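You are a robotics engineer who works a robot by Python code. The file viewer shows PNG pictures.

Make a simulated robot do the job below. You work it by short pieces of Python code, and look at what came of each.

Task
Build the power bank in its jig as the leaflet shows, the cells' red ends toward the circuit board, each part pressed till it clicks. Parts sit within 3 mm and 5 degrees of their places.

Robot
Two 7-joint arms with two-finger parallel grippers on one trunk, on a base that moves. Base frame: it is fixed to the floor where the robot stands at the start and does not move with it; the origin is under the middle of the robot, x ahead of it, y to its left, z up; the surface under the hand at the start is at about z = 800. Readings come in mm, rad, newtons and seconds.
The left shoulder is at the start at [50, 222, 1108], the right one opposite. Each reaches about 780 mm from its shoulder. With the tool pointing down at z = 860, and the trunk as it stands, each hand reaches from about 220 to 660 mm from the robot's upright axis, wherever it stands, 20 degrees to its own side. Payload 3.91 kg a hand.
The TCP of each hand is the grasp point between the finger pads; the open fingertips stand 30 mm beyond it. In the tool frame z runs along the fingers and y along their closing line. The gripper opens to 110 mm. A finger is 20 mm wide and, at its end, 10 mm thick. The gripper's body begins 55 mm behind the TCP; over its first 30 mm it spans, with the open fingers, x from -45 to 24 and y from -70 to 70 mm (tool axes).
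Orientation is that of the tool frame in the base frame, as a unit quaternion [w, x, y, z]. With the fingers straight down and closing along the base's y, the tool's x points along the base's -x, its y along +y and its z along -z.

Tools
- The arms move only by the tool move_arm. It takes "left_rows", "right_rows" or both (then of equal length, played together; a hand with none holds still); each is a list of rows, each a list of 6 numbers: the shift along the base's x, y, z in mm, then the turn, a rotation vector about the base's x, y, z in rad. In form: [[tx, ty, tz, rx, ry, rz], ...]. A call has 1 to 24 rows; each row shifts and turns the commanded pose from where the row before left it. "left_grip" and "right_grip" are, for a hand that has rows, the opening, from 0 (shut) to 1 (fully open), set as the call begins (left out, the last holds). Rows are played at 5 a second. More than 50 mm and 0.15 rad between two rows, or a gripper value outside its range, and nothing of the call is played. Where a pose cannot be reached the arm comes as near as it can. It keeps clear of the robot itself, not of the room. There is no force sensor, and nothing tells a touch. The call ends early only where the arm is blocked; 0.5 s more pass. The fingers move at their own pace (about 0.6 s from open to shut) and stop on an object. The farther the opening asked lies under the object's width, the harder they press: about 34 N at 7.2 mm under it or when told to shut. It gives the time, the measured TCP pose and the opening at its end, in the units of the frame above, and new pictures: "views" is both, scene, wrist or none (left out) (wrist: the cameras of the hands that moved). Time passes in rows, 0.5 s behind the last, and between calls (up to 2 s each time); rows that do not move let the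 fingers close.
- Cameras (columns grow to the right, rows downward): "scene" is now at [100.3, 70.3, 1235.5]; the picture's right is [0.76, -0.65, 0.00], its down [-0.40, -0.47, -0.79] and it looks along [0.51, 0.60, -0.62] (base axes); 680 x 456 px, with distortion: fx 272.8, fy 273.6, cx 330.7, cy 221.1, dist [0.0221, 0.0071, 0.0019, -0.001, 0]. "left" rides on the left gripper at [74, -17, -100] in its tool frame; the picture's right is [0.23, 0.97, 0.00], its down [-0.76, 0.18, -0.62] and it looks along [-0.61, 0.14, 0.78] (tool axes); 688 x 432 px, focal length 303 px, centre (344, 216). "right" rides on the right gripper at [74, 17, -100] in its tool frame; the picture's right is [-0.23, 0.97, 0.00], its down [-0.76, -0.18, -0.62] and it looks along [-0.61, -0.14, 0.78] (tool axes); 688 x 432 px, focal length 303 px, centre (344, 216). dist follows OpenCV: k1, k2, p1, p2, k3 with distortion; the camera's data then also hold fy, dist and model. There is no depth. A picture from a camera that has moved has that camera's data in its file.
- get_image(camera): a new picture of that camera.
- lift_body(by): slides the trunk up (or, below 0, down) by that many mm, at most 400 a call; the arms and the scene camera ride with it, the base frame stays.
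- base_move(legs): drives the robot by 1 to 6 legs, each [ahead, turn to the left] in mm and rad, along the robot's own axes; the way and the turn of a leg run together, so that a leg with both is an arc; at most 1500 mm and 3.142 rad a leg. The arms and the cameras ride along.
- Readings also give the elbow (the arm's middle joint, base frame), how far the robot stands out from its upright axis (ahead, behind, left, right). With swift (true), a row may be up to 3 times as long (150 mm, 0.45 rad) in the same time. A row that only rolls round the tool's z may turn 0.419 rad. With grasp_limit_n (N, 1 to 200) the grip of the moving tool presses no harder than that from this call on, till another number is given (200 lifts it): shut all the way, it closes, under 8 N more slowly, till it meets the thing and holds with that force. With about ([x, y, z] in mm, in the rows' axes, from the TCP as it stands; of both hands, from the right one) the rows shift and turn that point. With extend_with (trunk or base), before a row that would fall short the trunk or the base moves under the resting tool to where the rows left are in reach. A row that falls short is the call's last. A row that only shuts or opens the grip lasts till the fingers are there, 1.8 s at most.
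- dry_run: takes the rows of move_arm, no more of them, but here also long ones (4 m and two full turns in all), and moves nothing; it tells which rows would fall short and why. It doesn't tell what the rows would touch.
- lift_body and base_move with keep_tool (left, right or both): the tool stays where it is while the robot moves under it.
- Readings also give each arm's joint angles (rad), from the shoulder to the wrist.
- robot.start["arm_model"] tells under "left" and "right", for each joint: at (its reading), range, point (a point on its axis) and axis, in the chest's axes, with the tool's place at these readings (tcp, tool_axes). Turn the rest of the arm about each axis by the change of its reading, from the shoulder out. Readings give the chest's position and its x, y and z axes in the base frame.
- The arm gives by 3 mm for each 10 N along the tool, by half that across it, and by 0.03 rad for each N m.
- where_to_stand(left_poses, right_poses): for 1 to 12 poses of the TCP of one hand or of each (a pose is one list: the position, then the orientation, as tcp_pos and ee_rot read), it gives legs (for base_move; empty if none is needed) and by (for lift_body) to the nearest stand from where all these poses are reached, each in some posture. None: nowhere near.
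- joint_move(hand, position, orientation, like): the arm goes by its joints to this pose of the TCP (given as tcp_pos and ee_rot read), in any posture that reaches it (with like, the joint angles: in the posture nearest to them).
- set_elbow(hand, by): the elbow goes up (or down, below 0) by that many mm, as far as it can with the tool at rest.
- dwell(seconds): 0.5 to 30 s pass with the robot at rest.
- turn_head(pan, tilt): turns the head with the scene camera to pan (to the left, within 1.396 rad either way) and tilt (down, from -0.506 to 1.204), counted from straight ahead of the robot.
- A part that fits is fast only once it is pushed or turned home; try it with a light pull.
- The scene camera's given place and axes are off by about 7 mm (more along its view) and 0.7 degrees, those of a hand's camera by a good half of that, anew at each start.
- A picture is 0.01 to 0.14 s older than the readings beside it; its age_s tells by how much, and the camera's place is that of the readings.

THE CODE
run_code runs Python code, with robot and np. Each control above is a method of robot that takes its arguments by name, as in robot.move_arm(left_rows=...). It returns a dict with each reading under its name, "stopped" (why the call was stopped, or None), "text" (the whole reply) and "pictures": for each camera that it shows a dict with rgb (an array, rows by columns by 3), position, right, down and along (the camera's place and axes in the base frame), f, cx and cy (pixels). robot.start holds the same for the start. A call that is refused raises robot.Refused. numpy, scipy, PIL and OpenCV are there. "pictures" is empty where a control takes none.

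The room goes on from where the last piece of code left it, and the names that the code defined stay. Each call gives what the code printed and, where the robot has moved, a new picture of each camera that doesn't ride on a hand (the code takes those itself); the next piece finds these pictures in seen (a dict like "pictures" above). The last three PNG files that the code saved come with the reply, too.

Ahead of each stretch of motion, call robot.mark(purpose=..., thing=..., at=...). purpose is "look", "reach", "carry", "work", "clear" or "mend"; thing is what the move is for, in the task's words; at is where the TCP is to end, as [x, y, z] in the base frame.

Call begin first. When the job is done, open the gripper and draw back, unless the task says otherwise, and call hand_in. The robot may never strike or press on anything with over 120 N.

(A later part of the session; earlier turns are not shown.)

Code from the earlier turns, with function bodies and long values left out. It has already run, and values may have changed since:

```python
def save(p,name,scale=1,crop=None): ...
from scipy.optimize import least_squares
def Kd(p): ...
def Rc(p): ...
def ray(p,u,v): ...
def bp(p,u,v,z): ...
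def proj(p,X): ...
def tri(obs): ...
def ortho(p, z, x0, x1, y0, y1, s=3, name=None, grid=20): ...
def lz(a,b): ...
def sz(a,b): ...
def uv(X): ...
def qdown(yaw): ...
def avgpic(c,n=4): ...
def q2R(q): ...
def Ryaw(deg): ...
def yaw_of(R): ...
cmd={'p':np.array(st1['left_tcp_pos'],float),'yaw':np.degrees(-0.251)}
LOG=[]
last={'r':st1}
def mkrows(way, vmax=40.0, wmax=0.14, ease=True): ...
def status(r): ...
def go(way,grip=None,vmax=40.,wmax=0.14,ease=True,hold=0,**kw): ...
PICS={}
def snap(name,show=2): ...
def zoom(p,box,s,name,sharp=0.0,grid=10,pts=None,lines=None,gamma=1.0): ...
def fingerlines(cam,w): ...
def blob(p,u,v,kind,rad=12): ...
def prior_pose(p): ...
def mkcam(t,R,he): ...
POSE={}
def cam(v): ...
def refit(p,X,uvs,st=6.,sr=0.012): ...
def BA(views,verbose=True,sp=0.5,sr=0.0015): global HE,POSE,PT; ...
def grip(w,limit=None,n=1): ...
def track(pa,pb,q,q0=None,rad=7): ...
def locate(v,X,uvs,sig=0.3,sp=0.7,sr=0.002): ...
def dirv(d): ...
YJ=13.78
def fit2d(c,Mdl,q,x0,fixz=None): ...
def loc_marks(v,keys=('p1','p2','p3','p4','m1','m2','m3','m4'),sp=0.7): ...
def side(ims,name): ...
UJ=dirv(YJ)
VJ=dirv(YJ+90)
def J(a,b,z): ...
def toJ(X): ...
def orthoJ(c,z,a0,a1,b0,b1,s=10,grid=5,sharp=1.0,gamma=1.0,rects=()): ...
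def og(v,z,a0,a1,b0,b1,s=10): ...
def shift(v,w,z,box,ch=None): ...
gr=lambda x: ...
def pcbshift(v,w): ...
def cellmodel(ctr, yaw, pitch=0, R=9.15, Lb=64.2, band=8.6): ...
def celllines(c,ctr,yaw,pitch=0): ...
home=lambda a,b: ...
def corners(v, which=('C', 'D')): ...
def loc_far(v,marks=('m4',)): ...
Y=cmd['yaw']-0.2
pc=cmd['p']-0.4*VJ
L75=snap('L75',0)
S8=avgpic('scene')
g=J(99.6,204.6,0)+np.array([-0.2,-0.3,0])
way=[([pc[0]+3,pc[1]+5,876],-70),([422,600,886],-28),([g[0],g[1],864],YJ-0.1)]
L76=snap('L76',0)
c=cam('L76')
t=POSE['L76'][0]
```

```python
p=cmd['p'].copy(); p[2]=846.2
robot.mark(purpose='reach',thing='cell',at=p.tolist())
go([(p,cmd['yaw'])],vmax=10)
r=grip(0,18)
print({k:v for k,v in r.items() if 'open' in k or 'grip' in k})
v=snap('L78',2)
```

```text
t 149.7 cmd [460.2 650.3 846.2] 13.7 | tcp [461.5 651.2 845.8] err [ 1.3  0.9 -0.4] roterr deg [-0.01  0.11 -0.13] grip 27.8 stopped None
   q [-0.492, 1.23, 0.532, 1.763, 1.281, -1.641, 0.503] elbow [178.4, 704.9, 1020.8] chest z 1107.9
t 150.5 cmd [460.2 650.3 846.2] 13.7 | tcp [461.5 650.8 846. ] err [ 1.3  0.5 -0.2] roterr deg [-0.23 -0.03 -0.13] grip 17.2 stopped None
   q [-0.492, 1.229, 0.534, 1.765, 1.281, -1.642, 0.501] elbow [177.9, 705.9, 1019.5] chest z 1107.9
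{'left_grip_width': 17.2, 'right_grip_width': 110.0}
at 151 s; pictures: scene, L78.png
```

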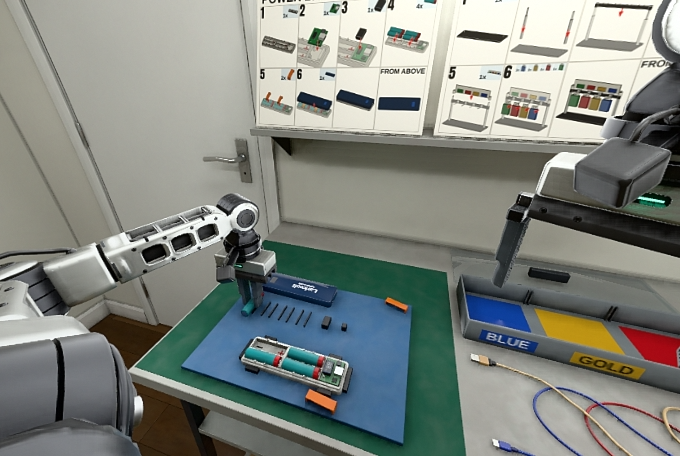

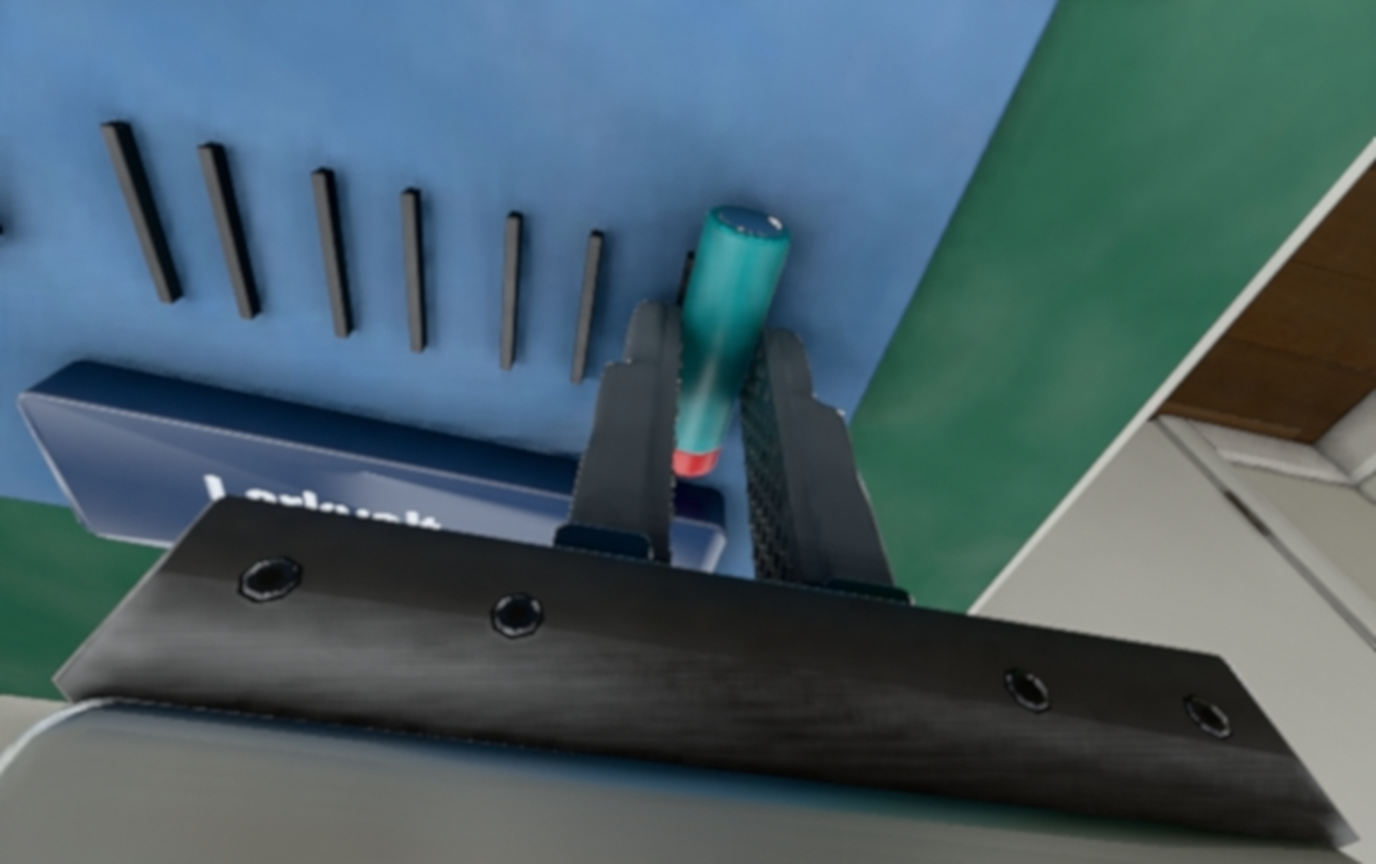

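```python
assert 16.5<last['r']['left_grip_width']<18.8
for p_,y_,r_ in LOG[-12:]: print(toJ(p_).round(1),round(y_,1),r_['left_grip_width'])
tg=J(11.2,113.7,868)+np.array([0.2,-0.4,0])
p0=cmd['p'].copy()
robot.mark(purpose='carry',thing='cell',at=[*tg[:2].tolist(),859.7])
mid=(p0+tg)/2; mid[2]=890
go([(p0+[0,0,24],cmd['yaw']-1),(mid,(cmd['yaw']+YJ-90)/2),(tg+[0,0,12],YJ-89),(tg,YJ-90)])
v=snap('L79',2)
```

```text
[ 10.7  45.4 852.5] -76.0 0.2
[ 10.7  45.4 865. ] -76.0 0.2
[ 99.8 163.7 864. ] -166.3 27.7
[ 99.8 163.7 846.2] -166.3 27.7
[-11.1 113.5 865. ] -76.1 17.3
[-11.6 113.8 855.6] -76.3 17.3
[-11.6 113.4 869. ] -76.3 23.5
[-11.6 113.4 867. ] -76.3 0.0
[-11.6 113.4 851.5] -76.3 0.0
[-11.6 113.4 865. ] -76.3 0.0
[ 99.3 204.4 864. ] 13.7 27.8
[ 99.3 204.4 846.2] 13.7 27.8
t 153.9 cmd [396.4 540.8 868. ] -76.2 | tcp [395.8 541.1 866.8] err [-0.6  0.3 -1.2] roterr deg [-0.25  0.05 -0.13] grip 17.2 stopped None
   q [-0.642, 1.22, 0.614, 2.239, 1.319, -1.695, -0.639] elbow [164.5, 709.1, 1027.2] chest z 1108.0
at 154 s; pictures: scene, L79.png
```

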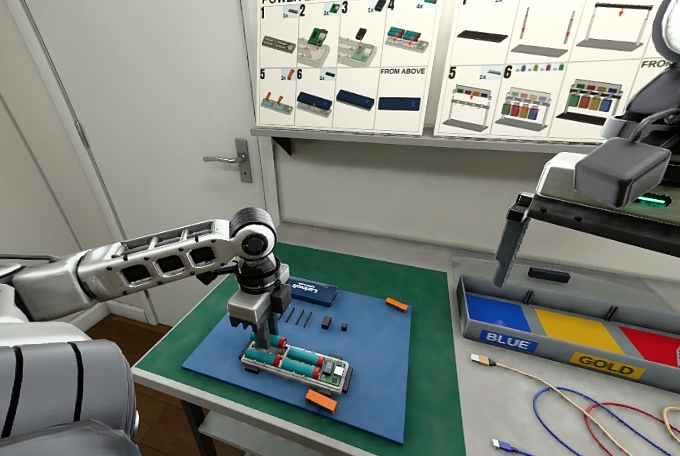

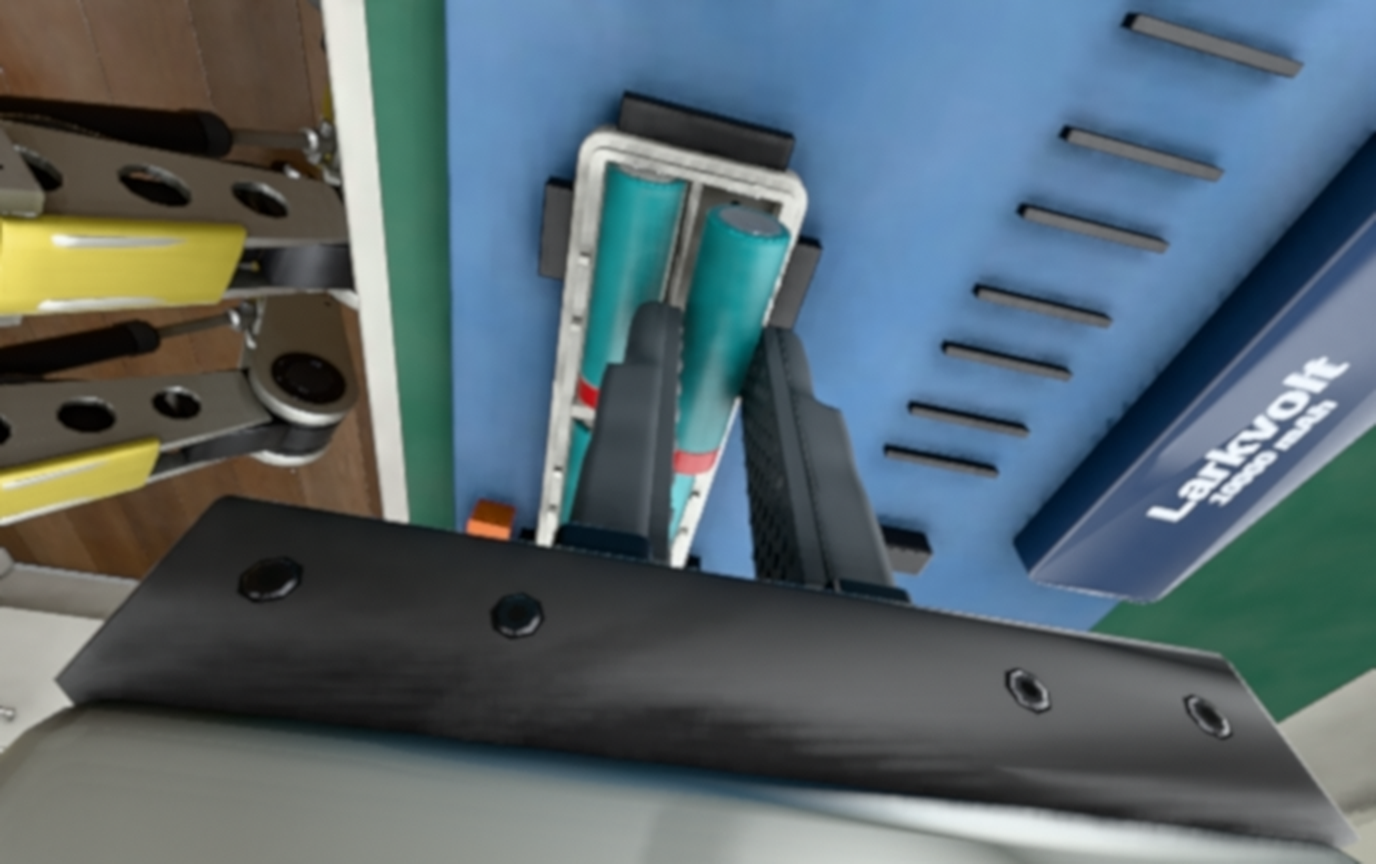

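```python
loc_far('L79',marks=())
c=cam('L79'); t,R=POSE['L79']; yw=yaw_of(R); print(toJ(t),yw)
best=[]
L=celllines(c,t+np.array([0,0,-30])+0*dirv(yw),yw)
a=zoom(c,(270,50,420,260),6,None,sharp=1,lines=L+[(proj(c,[J(-20.7,145.9,820.7),J(20.7,145.9,820.7),J(20.7,80,820.7)]),(255,255,0))])
a.save('z.png')
```

```text
20.88 145.73 -20.6 146.06
L79 tcp [396.58 541.13 867.67] -cmd [ 0.2   0.28 -0.33] roterr [-0.25  0.02 -0.1 ] shift [-0.05 -0.03 -0.14] rms 0.23
[[0.0, -0.3], [-0.0, 0.3]] [ 11.56 113.49 867.67]
[ 11.56 113.49 867.67] -76.32143084609437
at 154 s; pictures: z.png
```

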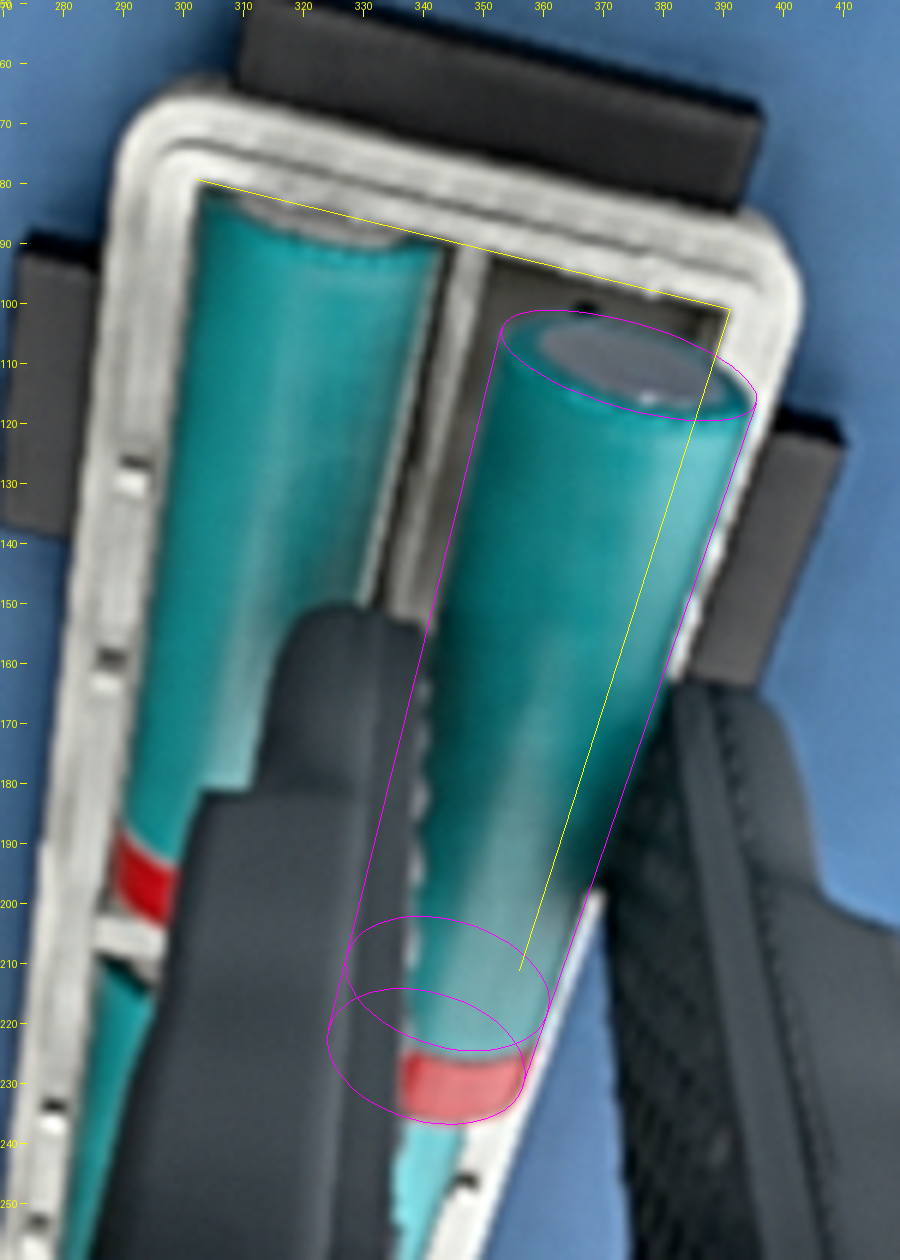

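```python
p=cmd['p']-0.3*UJ+0.1*VJ; p[2]=859.7
go([(p,cmd['yaw'])],vmax=4)
v=snap('L80',0)
grip(22,200)
v=snap('L81',0)
side([zoom(PICS[k],(270,50,420,260),4.5,None,sharp=1) for k in('L80','L81')],'z.png')
```

```text
t 154.8 cmd [396.1 540.9 859.7] -76.2 | tcp [397.2 541.1 858.3] err [ 1.1  0.2 -1.4] roterr deg [-0.25  0.05 -0.13] grip 17.2 stopped None
   q [-0.648, 1.218, 0.588, 2.234, 1.299, -1.669, -0.639] elbow [164.8, 710.1, 1025.2] chest z 1108.0
t 155.6 cmd [396.1 540.9 859.7] -76.2 | tcp [397.1 541.1 858.4] err [ 1.   0.2 -1.3] roterr deg [-0.23 -0.11 -0.13] grip 22.4 stopped None
   q [-0.648, 1.218, 0.588, 2.234, 1.299, -1.669, -0.639] elbow [164.8, 710.1, 1025.2] chest z 1108.0
at 156 s; pictures: scene, z.png
```

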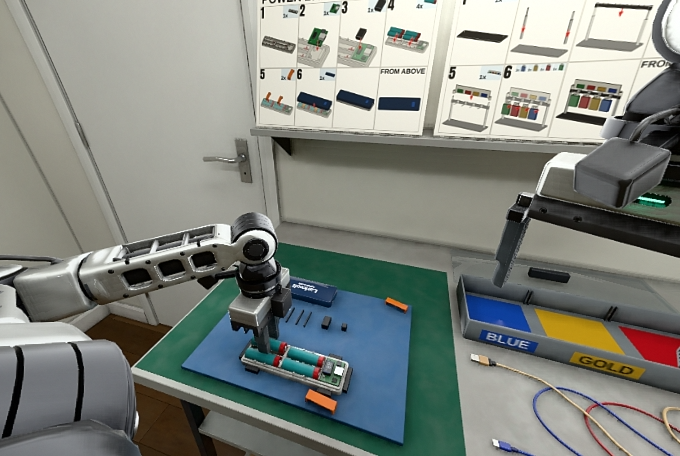

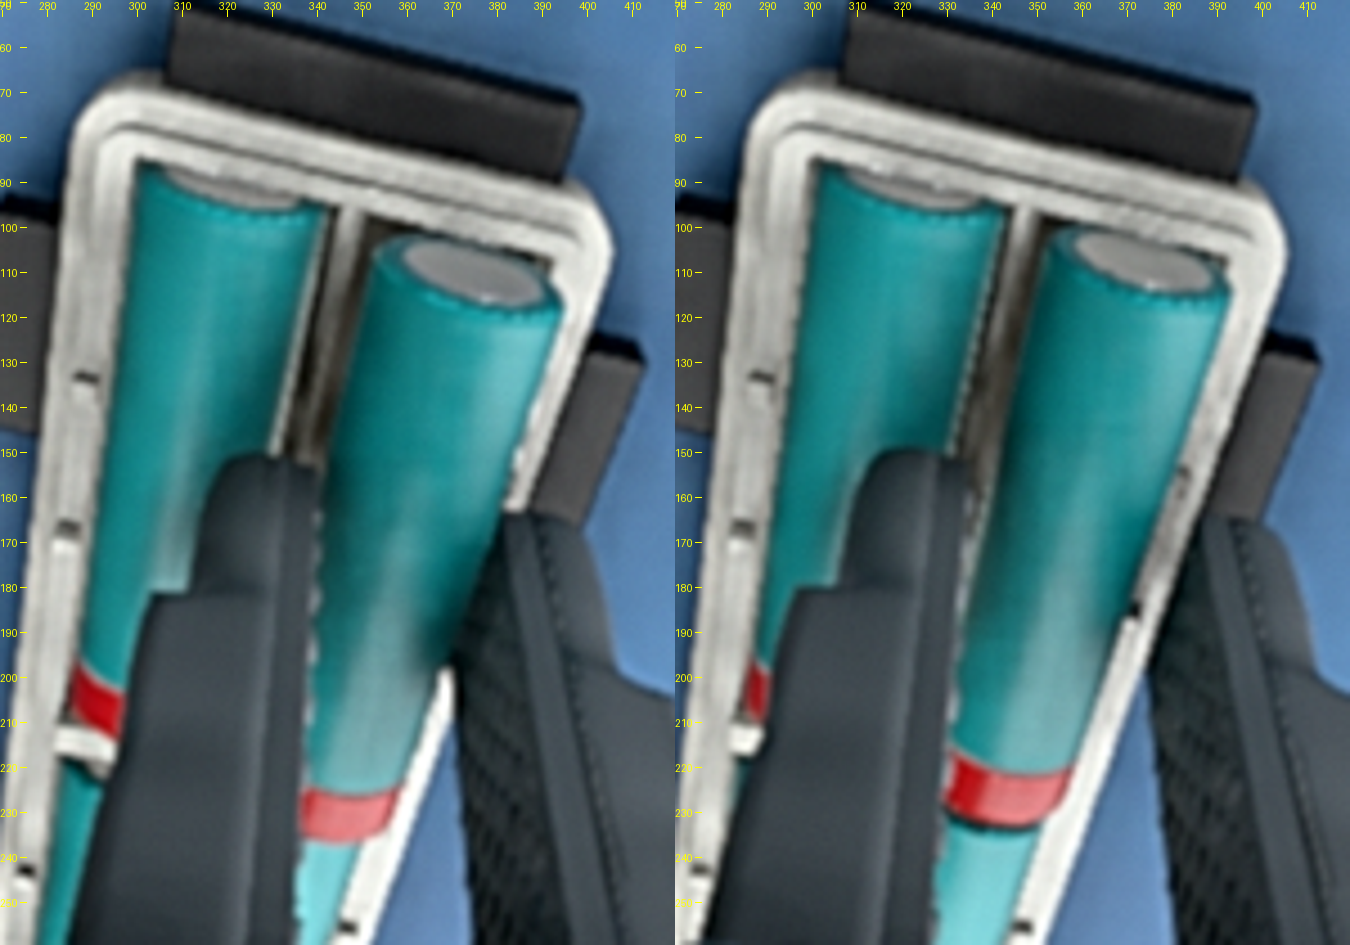

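```python
p=cmd['p'].copy()-0.3*UJ
robot.mark(purpose='work',thing='cell',at=[p[0],p[1],859.3])
p[2]=872; go([(p,cmd['yaw'])],vmax=12)
v=snap('L82',0)
p[2]=870; go([(p,cmd['yaw'])],grip=0,hold=2)
v=snap('L83',0)
loc_far('L83',marks=())
c=cam('L83')
side([zoom(c,(270,50,420,260),4.5,None,sharp=1,lines=celllines(c,J(11.2,113.4,z),YJ-90)) for z in(825,)]+[zoom(PICS['L82'],(270,50,420,260),4.5,None,sharp=1)],'z.png')
```

```text
t 156.3 cmd [395.8 540.8 872. ] -76.2 | tcp [395.  541.1 870.7] err [-0.8  0.3 -1.3] roterr deg [-0.23 -0.11 -0.13] grip 22.4 stopped None
   q [-0.637, 1.22, 0.623, 2.243, 1.325, -1.707, -0.635] elbow [167.9, 709.2, 1025.3] chest z 1108.0
t 157.0 cmd [395.8 540.8 870. ] -76.2 | tcp [396.6 540.7 869.8] err [ 0.8 -0.1 -0.2] roterr deg [-0.23 -0.11 -0.13] grip 0.1 stopped None
   q [-0.637, 1.22, 0.618, 2.241, 1.321, -1.702, -0.635] elbow [167.9, 709.2, 1025.3] chest z 1108.0
21.39 145.26 -20.7 145.25
L83 tcp [396.7  540.37 868.6 ] -cmd [ 0.93 -0.43 -1.4 ] roterr [-0.18 -0.1  -0.07] shift [-0.29  0.18 -1.44] rms 0.21
[[-0.3, -0.1], [0.3, 0.0]] [ 11.5  112.72 868.6 ]
at 157 s; pictures: scene, z.png
```

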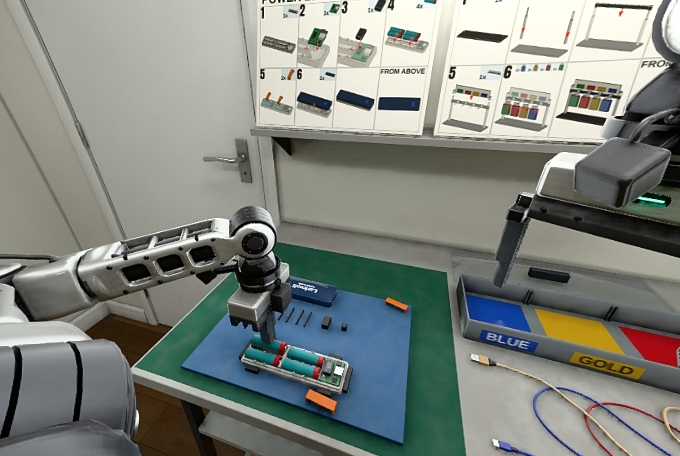

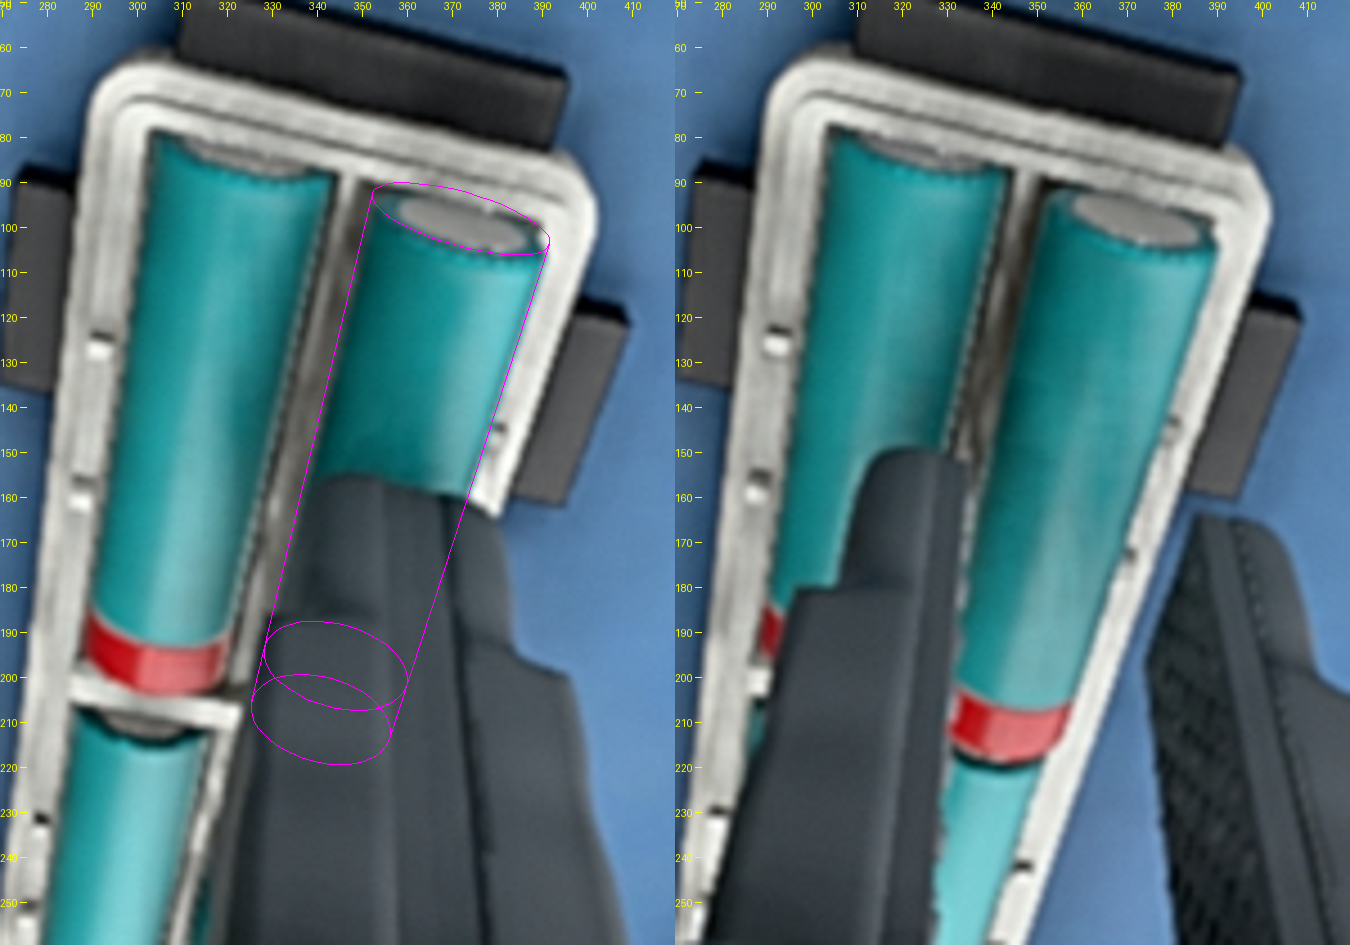

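```python
p=cmd['p']+0.4*VJ-0.2*UJ; p[2]=852
go([(p,cmd['yaw'])],vmax=2.6,hold=1)
v=snap('L84',0)
zoom(PICS['L84'],(270,50,420,260),4.5,'z.png',sharp=1)
```

```text
t 158.7 cmd [395.5 541.1 852. ] -76.2 | tcp [396.5 540.8 859.4] err [ 1.  -0.3  7.4] roterr deg [-0.21 -0.27 -0.13] grip 0.1 stopped None
   q [-0.646, 1.213, 0.583, 2.234, 1.288, -1.667, -0.641] elbow [164.2, 707.8, 1027.5] chest z 1109.0
at 159 s; pictures: scene, z.png
```

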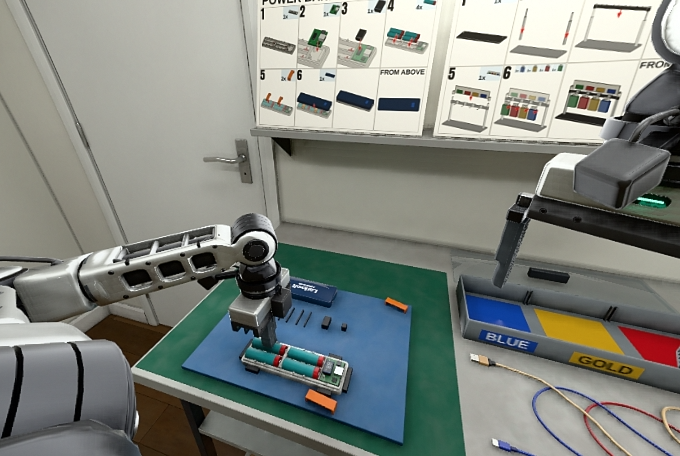

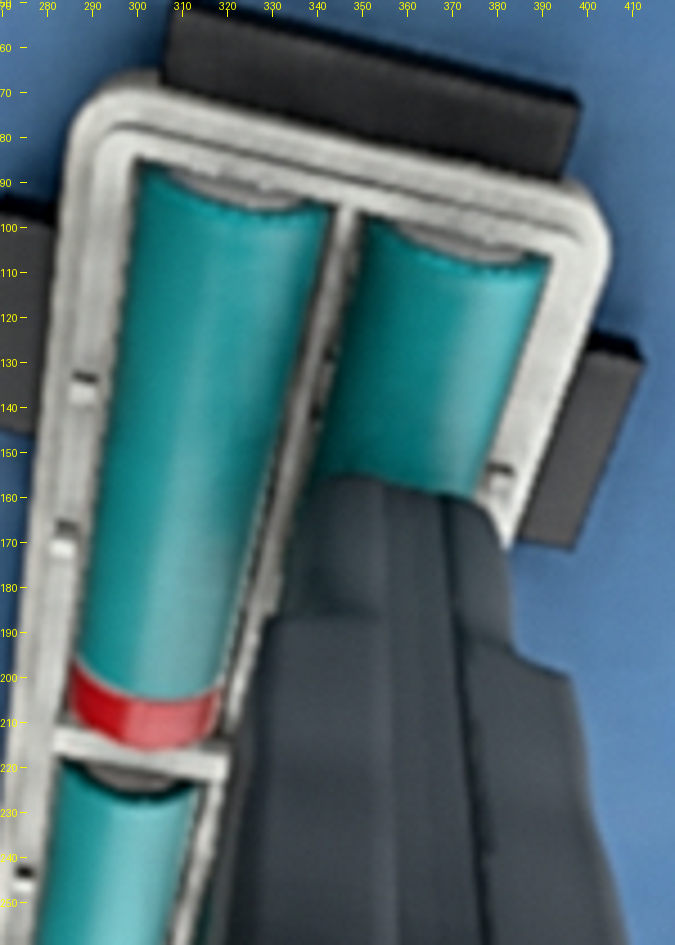

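```python
print([k for k in PICS], [k for k in POSE])
def orange(p):
    a=p['rgb'].astype(float); m=(a[...,0]>a[...,1]*1.35)&(a[...,1]>a[...,2]*1.35)&(a[...,0]>110)&(a[...,0]-a[...,2]>90)
    from scipy import ndimage as ni
    lab,n=ni.label(m); out=[]
    for i,s in enumerate(ni.find_objects(lab)):
        ar=(lab[s]==i+1).sum()
        if ar>80: out.append((s[1].start,s[0].start,s[1].stop,s[0].stop,int(ar)))
    return out
for k,p in PICS.items():
    if 'cmd' in p: print(k,toJ(p['cmd'][0]).round(0),round(p['cmd'][1]),orange(p))
    else: print(k,orange(p))
```

```text
['L1', 'L2', 'L3', 'L4', 'L5', 'L6', 'L7', 'L8', 'L9', 'L10', 'L11', 'L12', 'L13', 'L14', 'L15', 'L16', 'L17', 'L18', 'L19', 'L20', 'L21', 'L22', 'L23', 'L24', 'L25', 'L26', 'L27', 'L28', 'L29', 'L30', 'L31', 'L32', 'L33', 'L34', 'L35', 'L36', 'L37', 'L38', 'L39', 'L40', 'L41', 'L42', 'L43', 'L44', 'L45', 'L46', 'L47', 'L48', 'L49', 'L50', 'L51', 'L52', 'L53', 'L54', 'L55', 'L56', 'L57', 'L58', 'L59', 'L60', 'L61', 'L62', 'L63', 'L64', 'L65', 'L66', 'L67', 'L68', 'L69', 'L70', 'L71', 'L72', 'L73', 'L74', 'L75', 'L76', 'L77', 'L78', 'L79', 'L80', 'L81', 'L82', 'L83', 'L84'] ['L1', 'L2', 'L3', 'L4', 'L5', 'L6', 'L7', 'L8', 'L9', 'L10', 'L11', 'L12', 'L13', 'L14', 'L15', 'L16', 'L17', 'L18', 'L19', 'L20', 'L21', 'L22', 'L23', 'L24', 'L25', 'L26', 'L27', 'L28', 'L29', 'L30', 'L31', 'L32', 'L33', 'L34', 'L35', 'L36', 'L37', 'L38', 'L39', 'L40', 'L41', 'L42', 'L43', 'L44', 'L45', 'L46', 'L47', 'L48', 'L49', 'L50', 'L51', 'L52', 'L53', 'L54', 'L55', 'L56', 'L57', 'L58', 'L59', 'L60', 'L61', 'L62', 'L63', 'L64', 'L65', 'L66', 'L67', 'L68', 'L69', 'L70', 'L71', 'L72', 'L73', 'L74', 'L75', 'L76', 'L79', 'L83']
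L1 [  14.   31. 1059.] -14 [(281, 219, 313, 229, 247)]
L2 [ 31.   8. 945.] 12 [(196, 233, 242, 257, 487)]
L3 [ 67. -53. 872.] 30 [(602, 0, 655, 28, 826), (189, 244, 227, 265, 323)]
L4 [ 87. -73. 856.] -12 []
L5 [ 39. -92. 844.] -6 []
L6 [ 39. -92. 841.] -6 []
L7 [ -1. -20. 868.] -166 [(276, 194, 303, 222, 489), (344, 212, 354, 235, 142)]
L8 [ -1. -21. 862.] -166 [(272, 200, 302, 228, 545), (344, 217, 352, 238, 111)]
L9 [ -0. -22. 854.] -166 [(268, 207, 301, 236, 593)]
L10 [ -0. -22. 846.] -166 [(268, 208, 301, 237, 598)]
L11 [ -1. -22. 858.] -166 [(269, 205, 301, 233, 580)]
L12 [ -1. -22. 870.] -166 [(274, 194, 304, 220, 540)]
L13 [ -0. -22. 844.] -166 [(267, 209, 300, 238, 601)]
L14 [ -1. -22. 858.] -166 [(269, 205, 301, 233, 582)]
L15 [ -0. -22. 847.] -166 [(267, 209, 301, 237, 596)]
L16 [ -0. -22. 856.] -166 [(269, 209, 301, 235, 578)]
L17 [ -0. -22. 870.] -166 [(274, 195, 303, 220, 511), (343, 209, 351, 231, 94)]
L18 [ -1. -22. 846.] -166 [(267, 209, 299, 237, 575), (343, 226, 350, 249, 96)]
L19 [ -1. -22. 857.] -166 [(268, 207, 300, 235, 566), (343, 225, 350, 247, 99)]
L20 [ -1. -22. 859.] -166 [(270, 205, 301, 232, 553), (343, 220, 351, 242, 94)]
L21 [ -1. -22. 866.] -166 [(272, 197, 302, 224, 540), (343, 213, 351, 235, 94)]
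L22 [ -0. -22. 856.] -166 [(269, 208, 289, 232, 304), (330, 227, 351, 248, 335)]
L23 [ -0. -22. 841.] -166 [(267, 209, 287, 235, 311), (329, 230, 350, 252, 353)]
L24 [ -0. -22. 855.] -166 [(270, 207, 297, 235, 469), (339, 227, 352, 249, 187)]
L25 [ -0. -22. 858.] -166 [(270, 206, 300, 234, 549), (343, 223, 352, 246, 124)]
L26 [ -0. -22. 853.] -166 [(268, 208, 300, 236, 562), (343, 224, 351, 248, 116)]
L27 [ -0. -22. 858.] -166 [(269, 206, 301, 234, 554), (343, 223, 351, 245, 102)]
L28 [ -0. -22. 856.] -166 [(268, 208, 292, 233, 384), (333, 227, 350, 248, 274)]
L29 [  0. -22. 853.] -166 [(269, 206, 319, 240, 949)]
L30 [ -0. -21. 856.] -166 [(271, 209, 291, 233, 306), (332, 227, 352, 249, 328)]
L31 [ -0. -21. 856.] -166 [(271, 208, 300, 235, 524), (343, 225, 353, 248, 138)]
L32 [ -0. -22. 856.] -166 [(269, 209, 301, 236, 569)]
L33 [ -0. -22. 866.] -166 [(272, 198, 303, 225, 560)]
L34 [  0. -22. 853.] -166 [(269, 210, 301, 237, 570), (344, 224, 351, 247, 85)]
L35 [  0. -22. 835.] -166 [(267, 212, 300, 240, 587)]
L36 [  0. -22. 854.] -166 [(269, 209, 301, 237, 562), (344, 227, 351, 248, 92)]
L37 [  0. -22. 856.] -166 [(270, 209, 301, 236, 547), (344, 225, 352, 248, 103)]
L38 [ -0. -22. 864.] -166 [(272, 200, 302, 227, 551), (344, 216, 351, 236, 82)]
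L39 [ -0. -21. 856.] -166 [(271, 208, 292, 234, 350), (334, 228, 353, 249, 296)]
L40 [  0.  -4. 848.] -166 [(300, 217, 319, 241, 327)]
L41 [ 73.  50. 860.] -37 [(10, 0, 123, 68, 3757)]
L42 [ 73.  49. 842.] -37 [(0, 0, 94, 80, 3778)]
L43 [ 73.  49. 842.] -37 [(0, 0, 94, 81, 3784)]
L44 [  0.  -4. 865.] -76 [(247, 90, 290, 183, 2465), (552, 296, 597, 319, 462)]
L45 [ -0.  -3. 858.] -76 [(241, 96, 287, 192, 2663), (567, 305, 601, 322, 305)]
L46 [ -0.  -3. 855.] -76 [(241, 96, 286, 192, 2690), (569, 306, 602, 322, 285)]
L47 [ -0.  -3. 855.] -76 [(241, 96, 286, 192, 2718), (569, 304, 602, 322, 306)]
L48 [ -0.  -3. 868.] -76 [(248, 91, 291, 182, 2370), (547, 293, 592, 318, 478)]
L49 [ -0.  -4. 862.] -76 [(243, 92, 287, 187, 2569), (559, 300, 598, 320, 383)]
L50 [ -0.  -4. 853.] -76 [(242, 92, 286, 187, 2597), (558, 298, 598, 320, 406)]
L51 [100.  84. 868.] 14 [(0, 200, 86, 245, 1357)]
L52 [ 99.  84. 852.] 14 [(0, 219, 76, 258, 1229)]
L53 [-11.  41. 868.] -76 [(264, 172, 299, 239, 1379)]
L54 [ 99.  84. 847.] 14 [(0, 236, 61, 269, 972)]
L55 [ 99.  84. 847.] 14 [(0, 233, 64, 268, 1018)]
L56 [-11.  41. 866.] -76 [(264, 179, 300, 243, 1337)]
L57 [-11.  41. 856.] -76 [(258, 188, 296, 254, 1438)]
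L58 [-11.  41. 856.] -76 [(258, 191, 289, 253, 1160)]
L59 [-11.  41. 868.] -76 [(264, 177, 293, 239, 1024)]
L60 [-11.  40. 860.] -76 [(261, 177, 297, 245, 1446)]
L61 [-11.  40. 852.] -76 [(260, 178, 297, 249, 1500)]
L62 [-11.  63. 864.] -76 [(261, 213, 285, 265, 614)]
L63 [-11.  63. 852.] -76 [(258, 226, 281, 271, 551)]
L64 [-11.  63. 851.] -76 [(258, 226, 291, 273, 1014)]
L65 [-11.  63. 854.] -76 [(258, 224, 291, 273, 1048)]
L66 [102. 124. 866.] -166 []
L67 [ 11.  42. 868.] -76 [(227, 166, 261, 236, 1517)]
L68 [ 11.  42. 860.] -76 [(220, 173, 256, 245, 1614)]
L69 [ 11.  42. 860.] -76 [(221, 174, 256, 245, 1591)]
L70 [ 11.  45. 852.] -76 [(220, 180, 256, 249, 1544)]
L71 [100. 164. 864.] -166 []
L72 [-11. 113. 865.] -76 []
L73 [-12. 114. 856.] -76 []
L74 [-12. 114. 856.] -76 []
L75 [-12. 113. 852.] -76 []
L76 [ 99. 204. 864.] 14 []
L77 [ 99. 204. 864.] 14 []
L78 [ 99. 204. 846.] 14 []
L79 [ 11. 113. 868.] -76 [(235, 259, 254, 269, 152)]
L80 [ 11. 113. 860.] -76 []
L81 [ 11. 113. 860.] -76 []
L82 [ 11. 113. 872.] -76 [(235, 254, 255, 269, 232)]
L83 [ 11. 113. 870.] -76 [(235, 255, 254, 269, 207)]
L84 [ 10. 114. 852.] -76 []
at 159 s; pictures: none, as the robot has not moved
```

```python
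ims=[zoom(PICS['L44'],(225,75,325,200),5.5,None,sharp=1,gamma=0.8),zoom(PICS['L41'],(0,0,140,100),5.5,None,sharp=1,gamma=0.8)]
side(ims,'z1.png')
ims=[zoom(PICS['L29'],(255,185,345,260),6,None,sharp=1,gamma=0.8),zoom(PICS['L51'],(0,180,110,265),6,None,sharp=1,gamma=0.8)]
side(ims,'z2.png')
S=avgpic('scene',8); PICS_S1=S
ims=[zoom(S,(252,60,345,130),8,None,sharp=1.5,grid=0),zoom(S,(290,370,360,425),8,None,sharp=1.5)]
side(ims,'z3.png')
```

```text
at 159 s; pictures: z1.png, z2.png, z3.png
```

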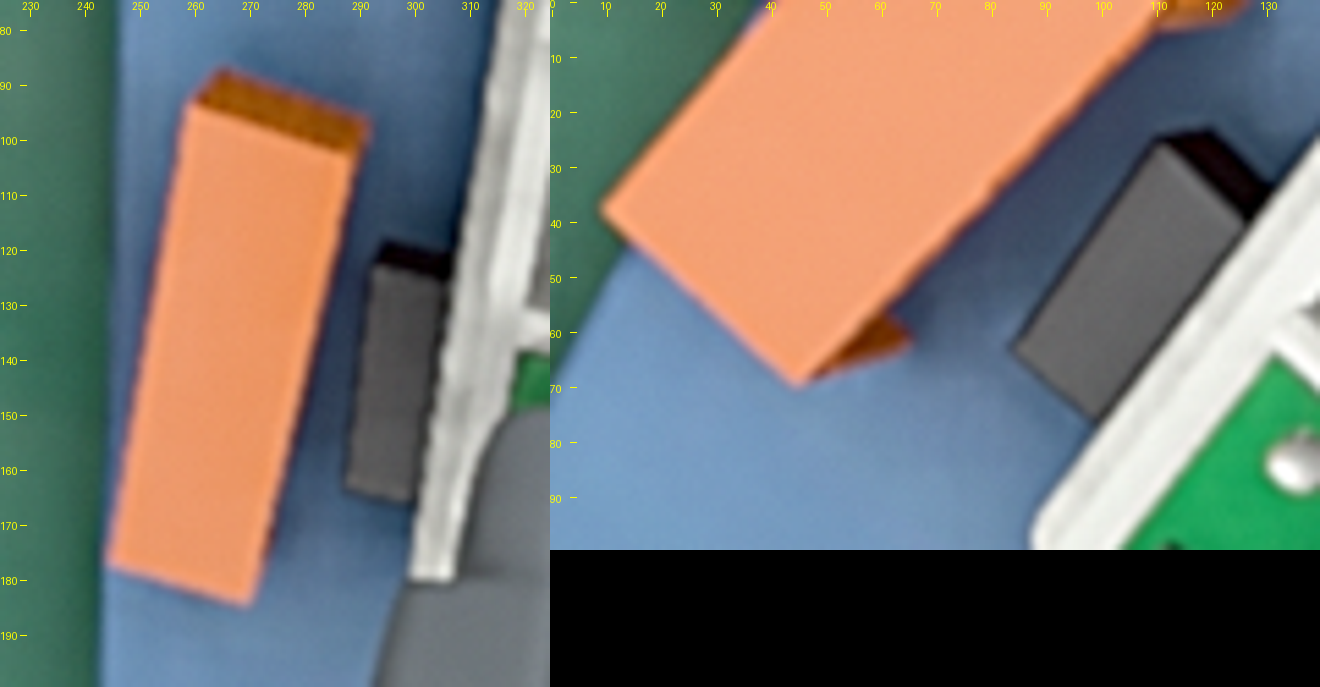

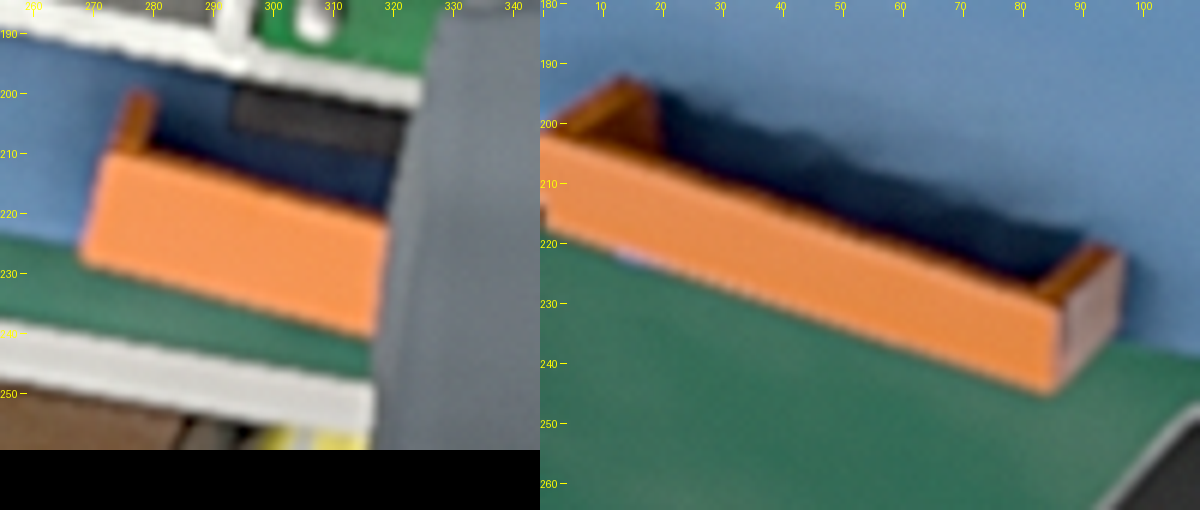

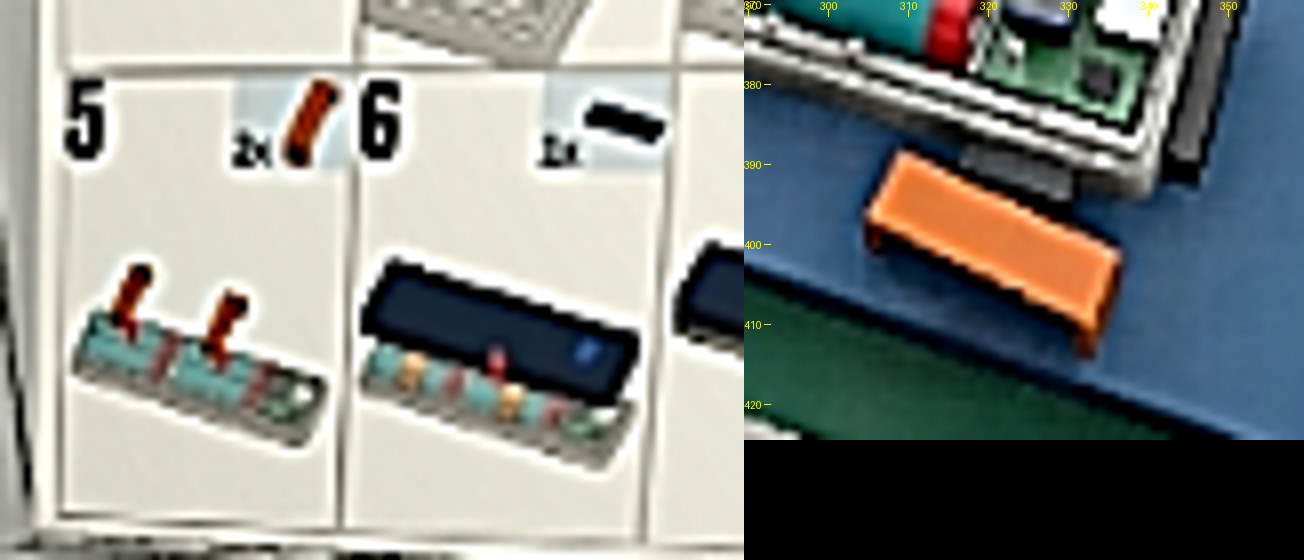

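```python
def strapP(x,sl,sw,top,inset=0):
    # x: cx,cy,ztop,yaw(long axis),L,W,H
    d=dirv(x[3]); n=dirv(x[3]+90)
    return np.array([x[0],x[1],x[2]-(0 if top else x[6])])+d*sl*(x[4]/2-inset)+n*sw*x[5]/2
# long axis ~ +b ; n = -a
obs=[('L44',(1,1,1),(258.9,93.2)),('L44',(1,-1,1),(289.4,103.6)),('L44',(-1,-1,1),(270,184.7)),('L44',(-1,1,1),(243.8,177.4)),('L44',(1,1,0),(264.9,86.5)),('L44',(1,-1,0),(292.1,96.7)),
('L41',(-1,1,1),(8.6,37.1)),('L41',(-1,-1,1),(44.4,70.4)),('L41',(-1,-1,0),(65.5,61.9)),
('L29',(1,-1,1),(272,209.8)),('L29',(1,1,1),(267.5,227.7)),('L29',(1,-1,0),(276.2,199.5))]
CC={k:cam(k) for k in('L44','L41','L29','L53','L67','L51','L52','L54','L46','L48','L1')}
s=least_squares(lambda x:np.concatenate([proj(CC[k],strapP(x,*m))[0]-q for k,m,q in obs]),[372,425,820,100,48,15,10],loss='soft_l1')
SN=s.x; print(SN.round(2),toJ(SN[:3]).round(2),s.fun.round(1))
def straplines(c,x,t=2.2):
    Ls=[proj(c,[strapP(x,*m,1) for m in[(1,1),(1,-1),(-1,-1),(-1,1),(1,1)]])]
    for sl in(1,-1):
        Ls.append(proj(c,[strapP(x,sl,1,1),strapP(x,sl,1,0),strapP(x,sl,-1,0),strapP(x,sl,-1,1)]))
    return Ls
side([zoom(CC['L44'],(225,75,325,200),5,None,sharp=1,lines=straplines(CC['L44'],SN)),zoom(CC['L67'],(205,145,285,250),6,None,sharp=1,lines=straplines(CC['L67'],SN)),zoom(CC['L53'],(245,150,315,255),6,None,sharp=1,lines=straplines(CC['L53'],SN))],'z1.png')
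side([zoom(CC['L44'],(540,280,610,330),9,None,sharp=1),zoom(CC['L48'],(535,275,605,325),9,None,sharp=1)],'z2.png')
```

```text
[368.52 412.07 820.25  97.23  46.47  13.94  11.68] [-46.43  -5.18 820.25] [-0.   0.2 -0.4  0.3 -0.1 -0.1  0.7 -0.3 -0.2 -0.3  0.7 -0.5  0.1 -0.
  0.  -0.8 -0.6  1.7  0.2  0.4  0.1  0.4 -0.  -1.2]
at 159 s; pictures: z1.png, z2.png
```

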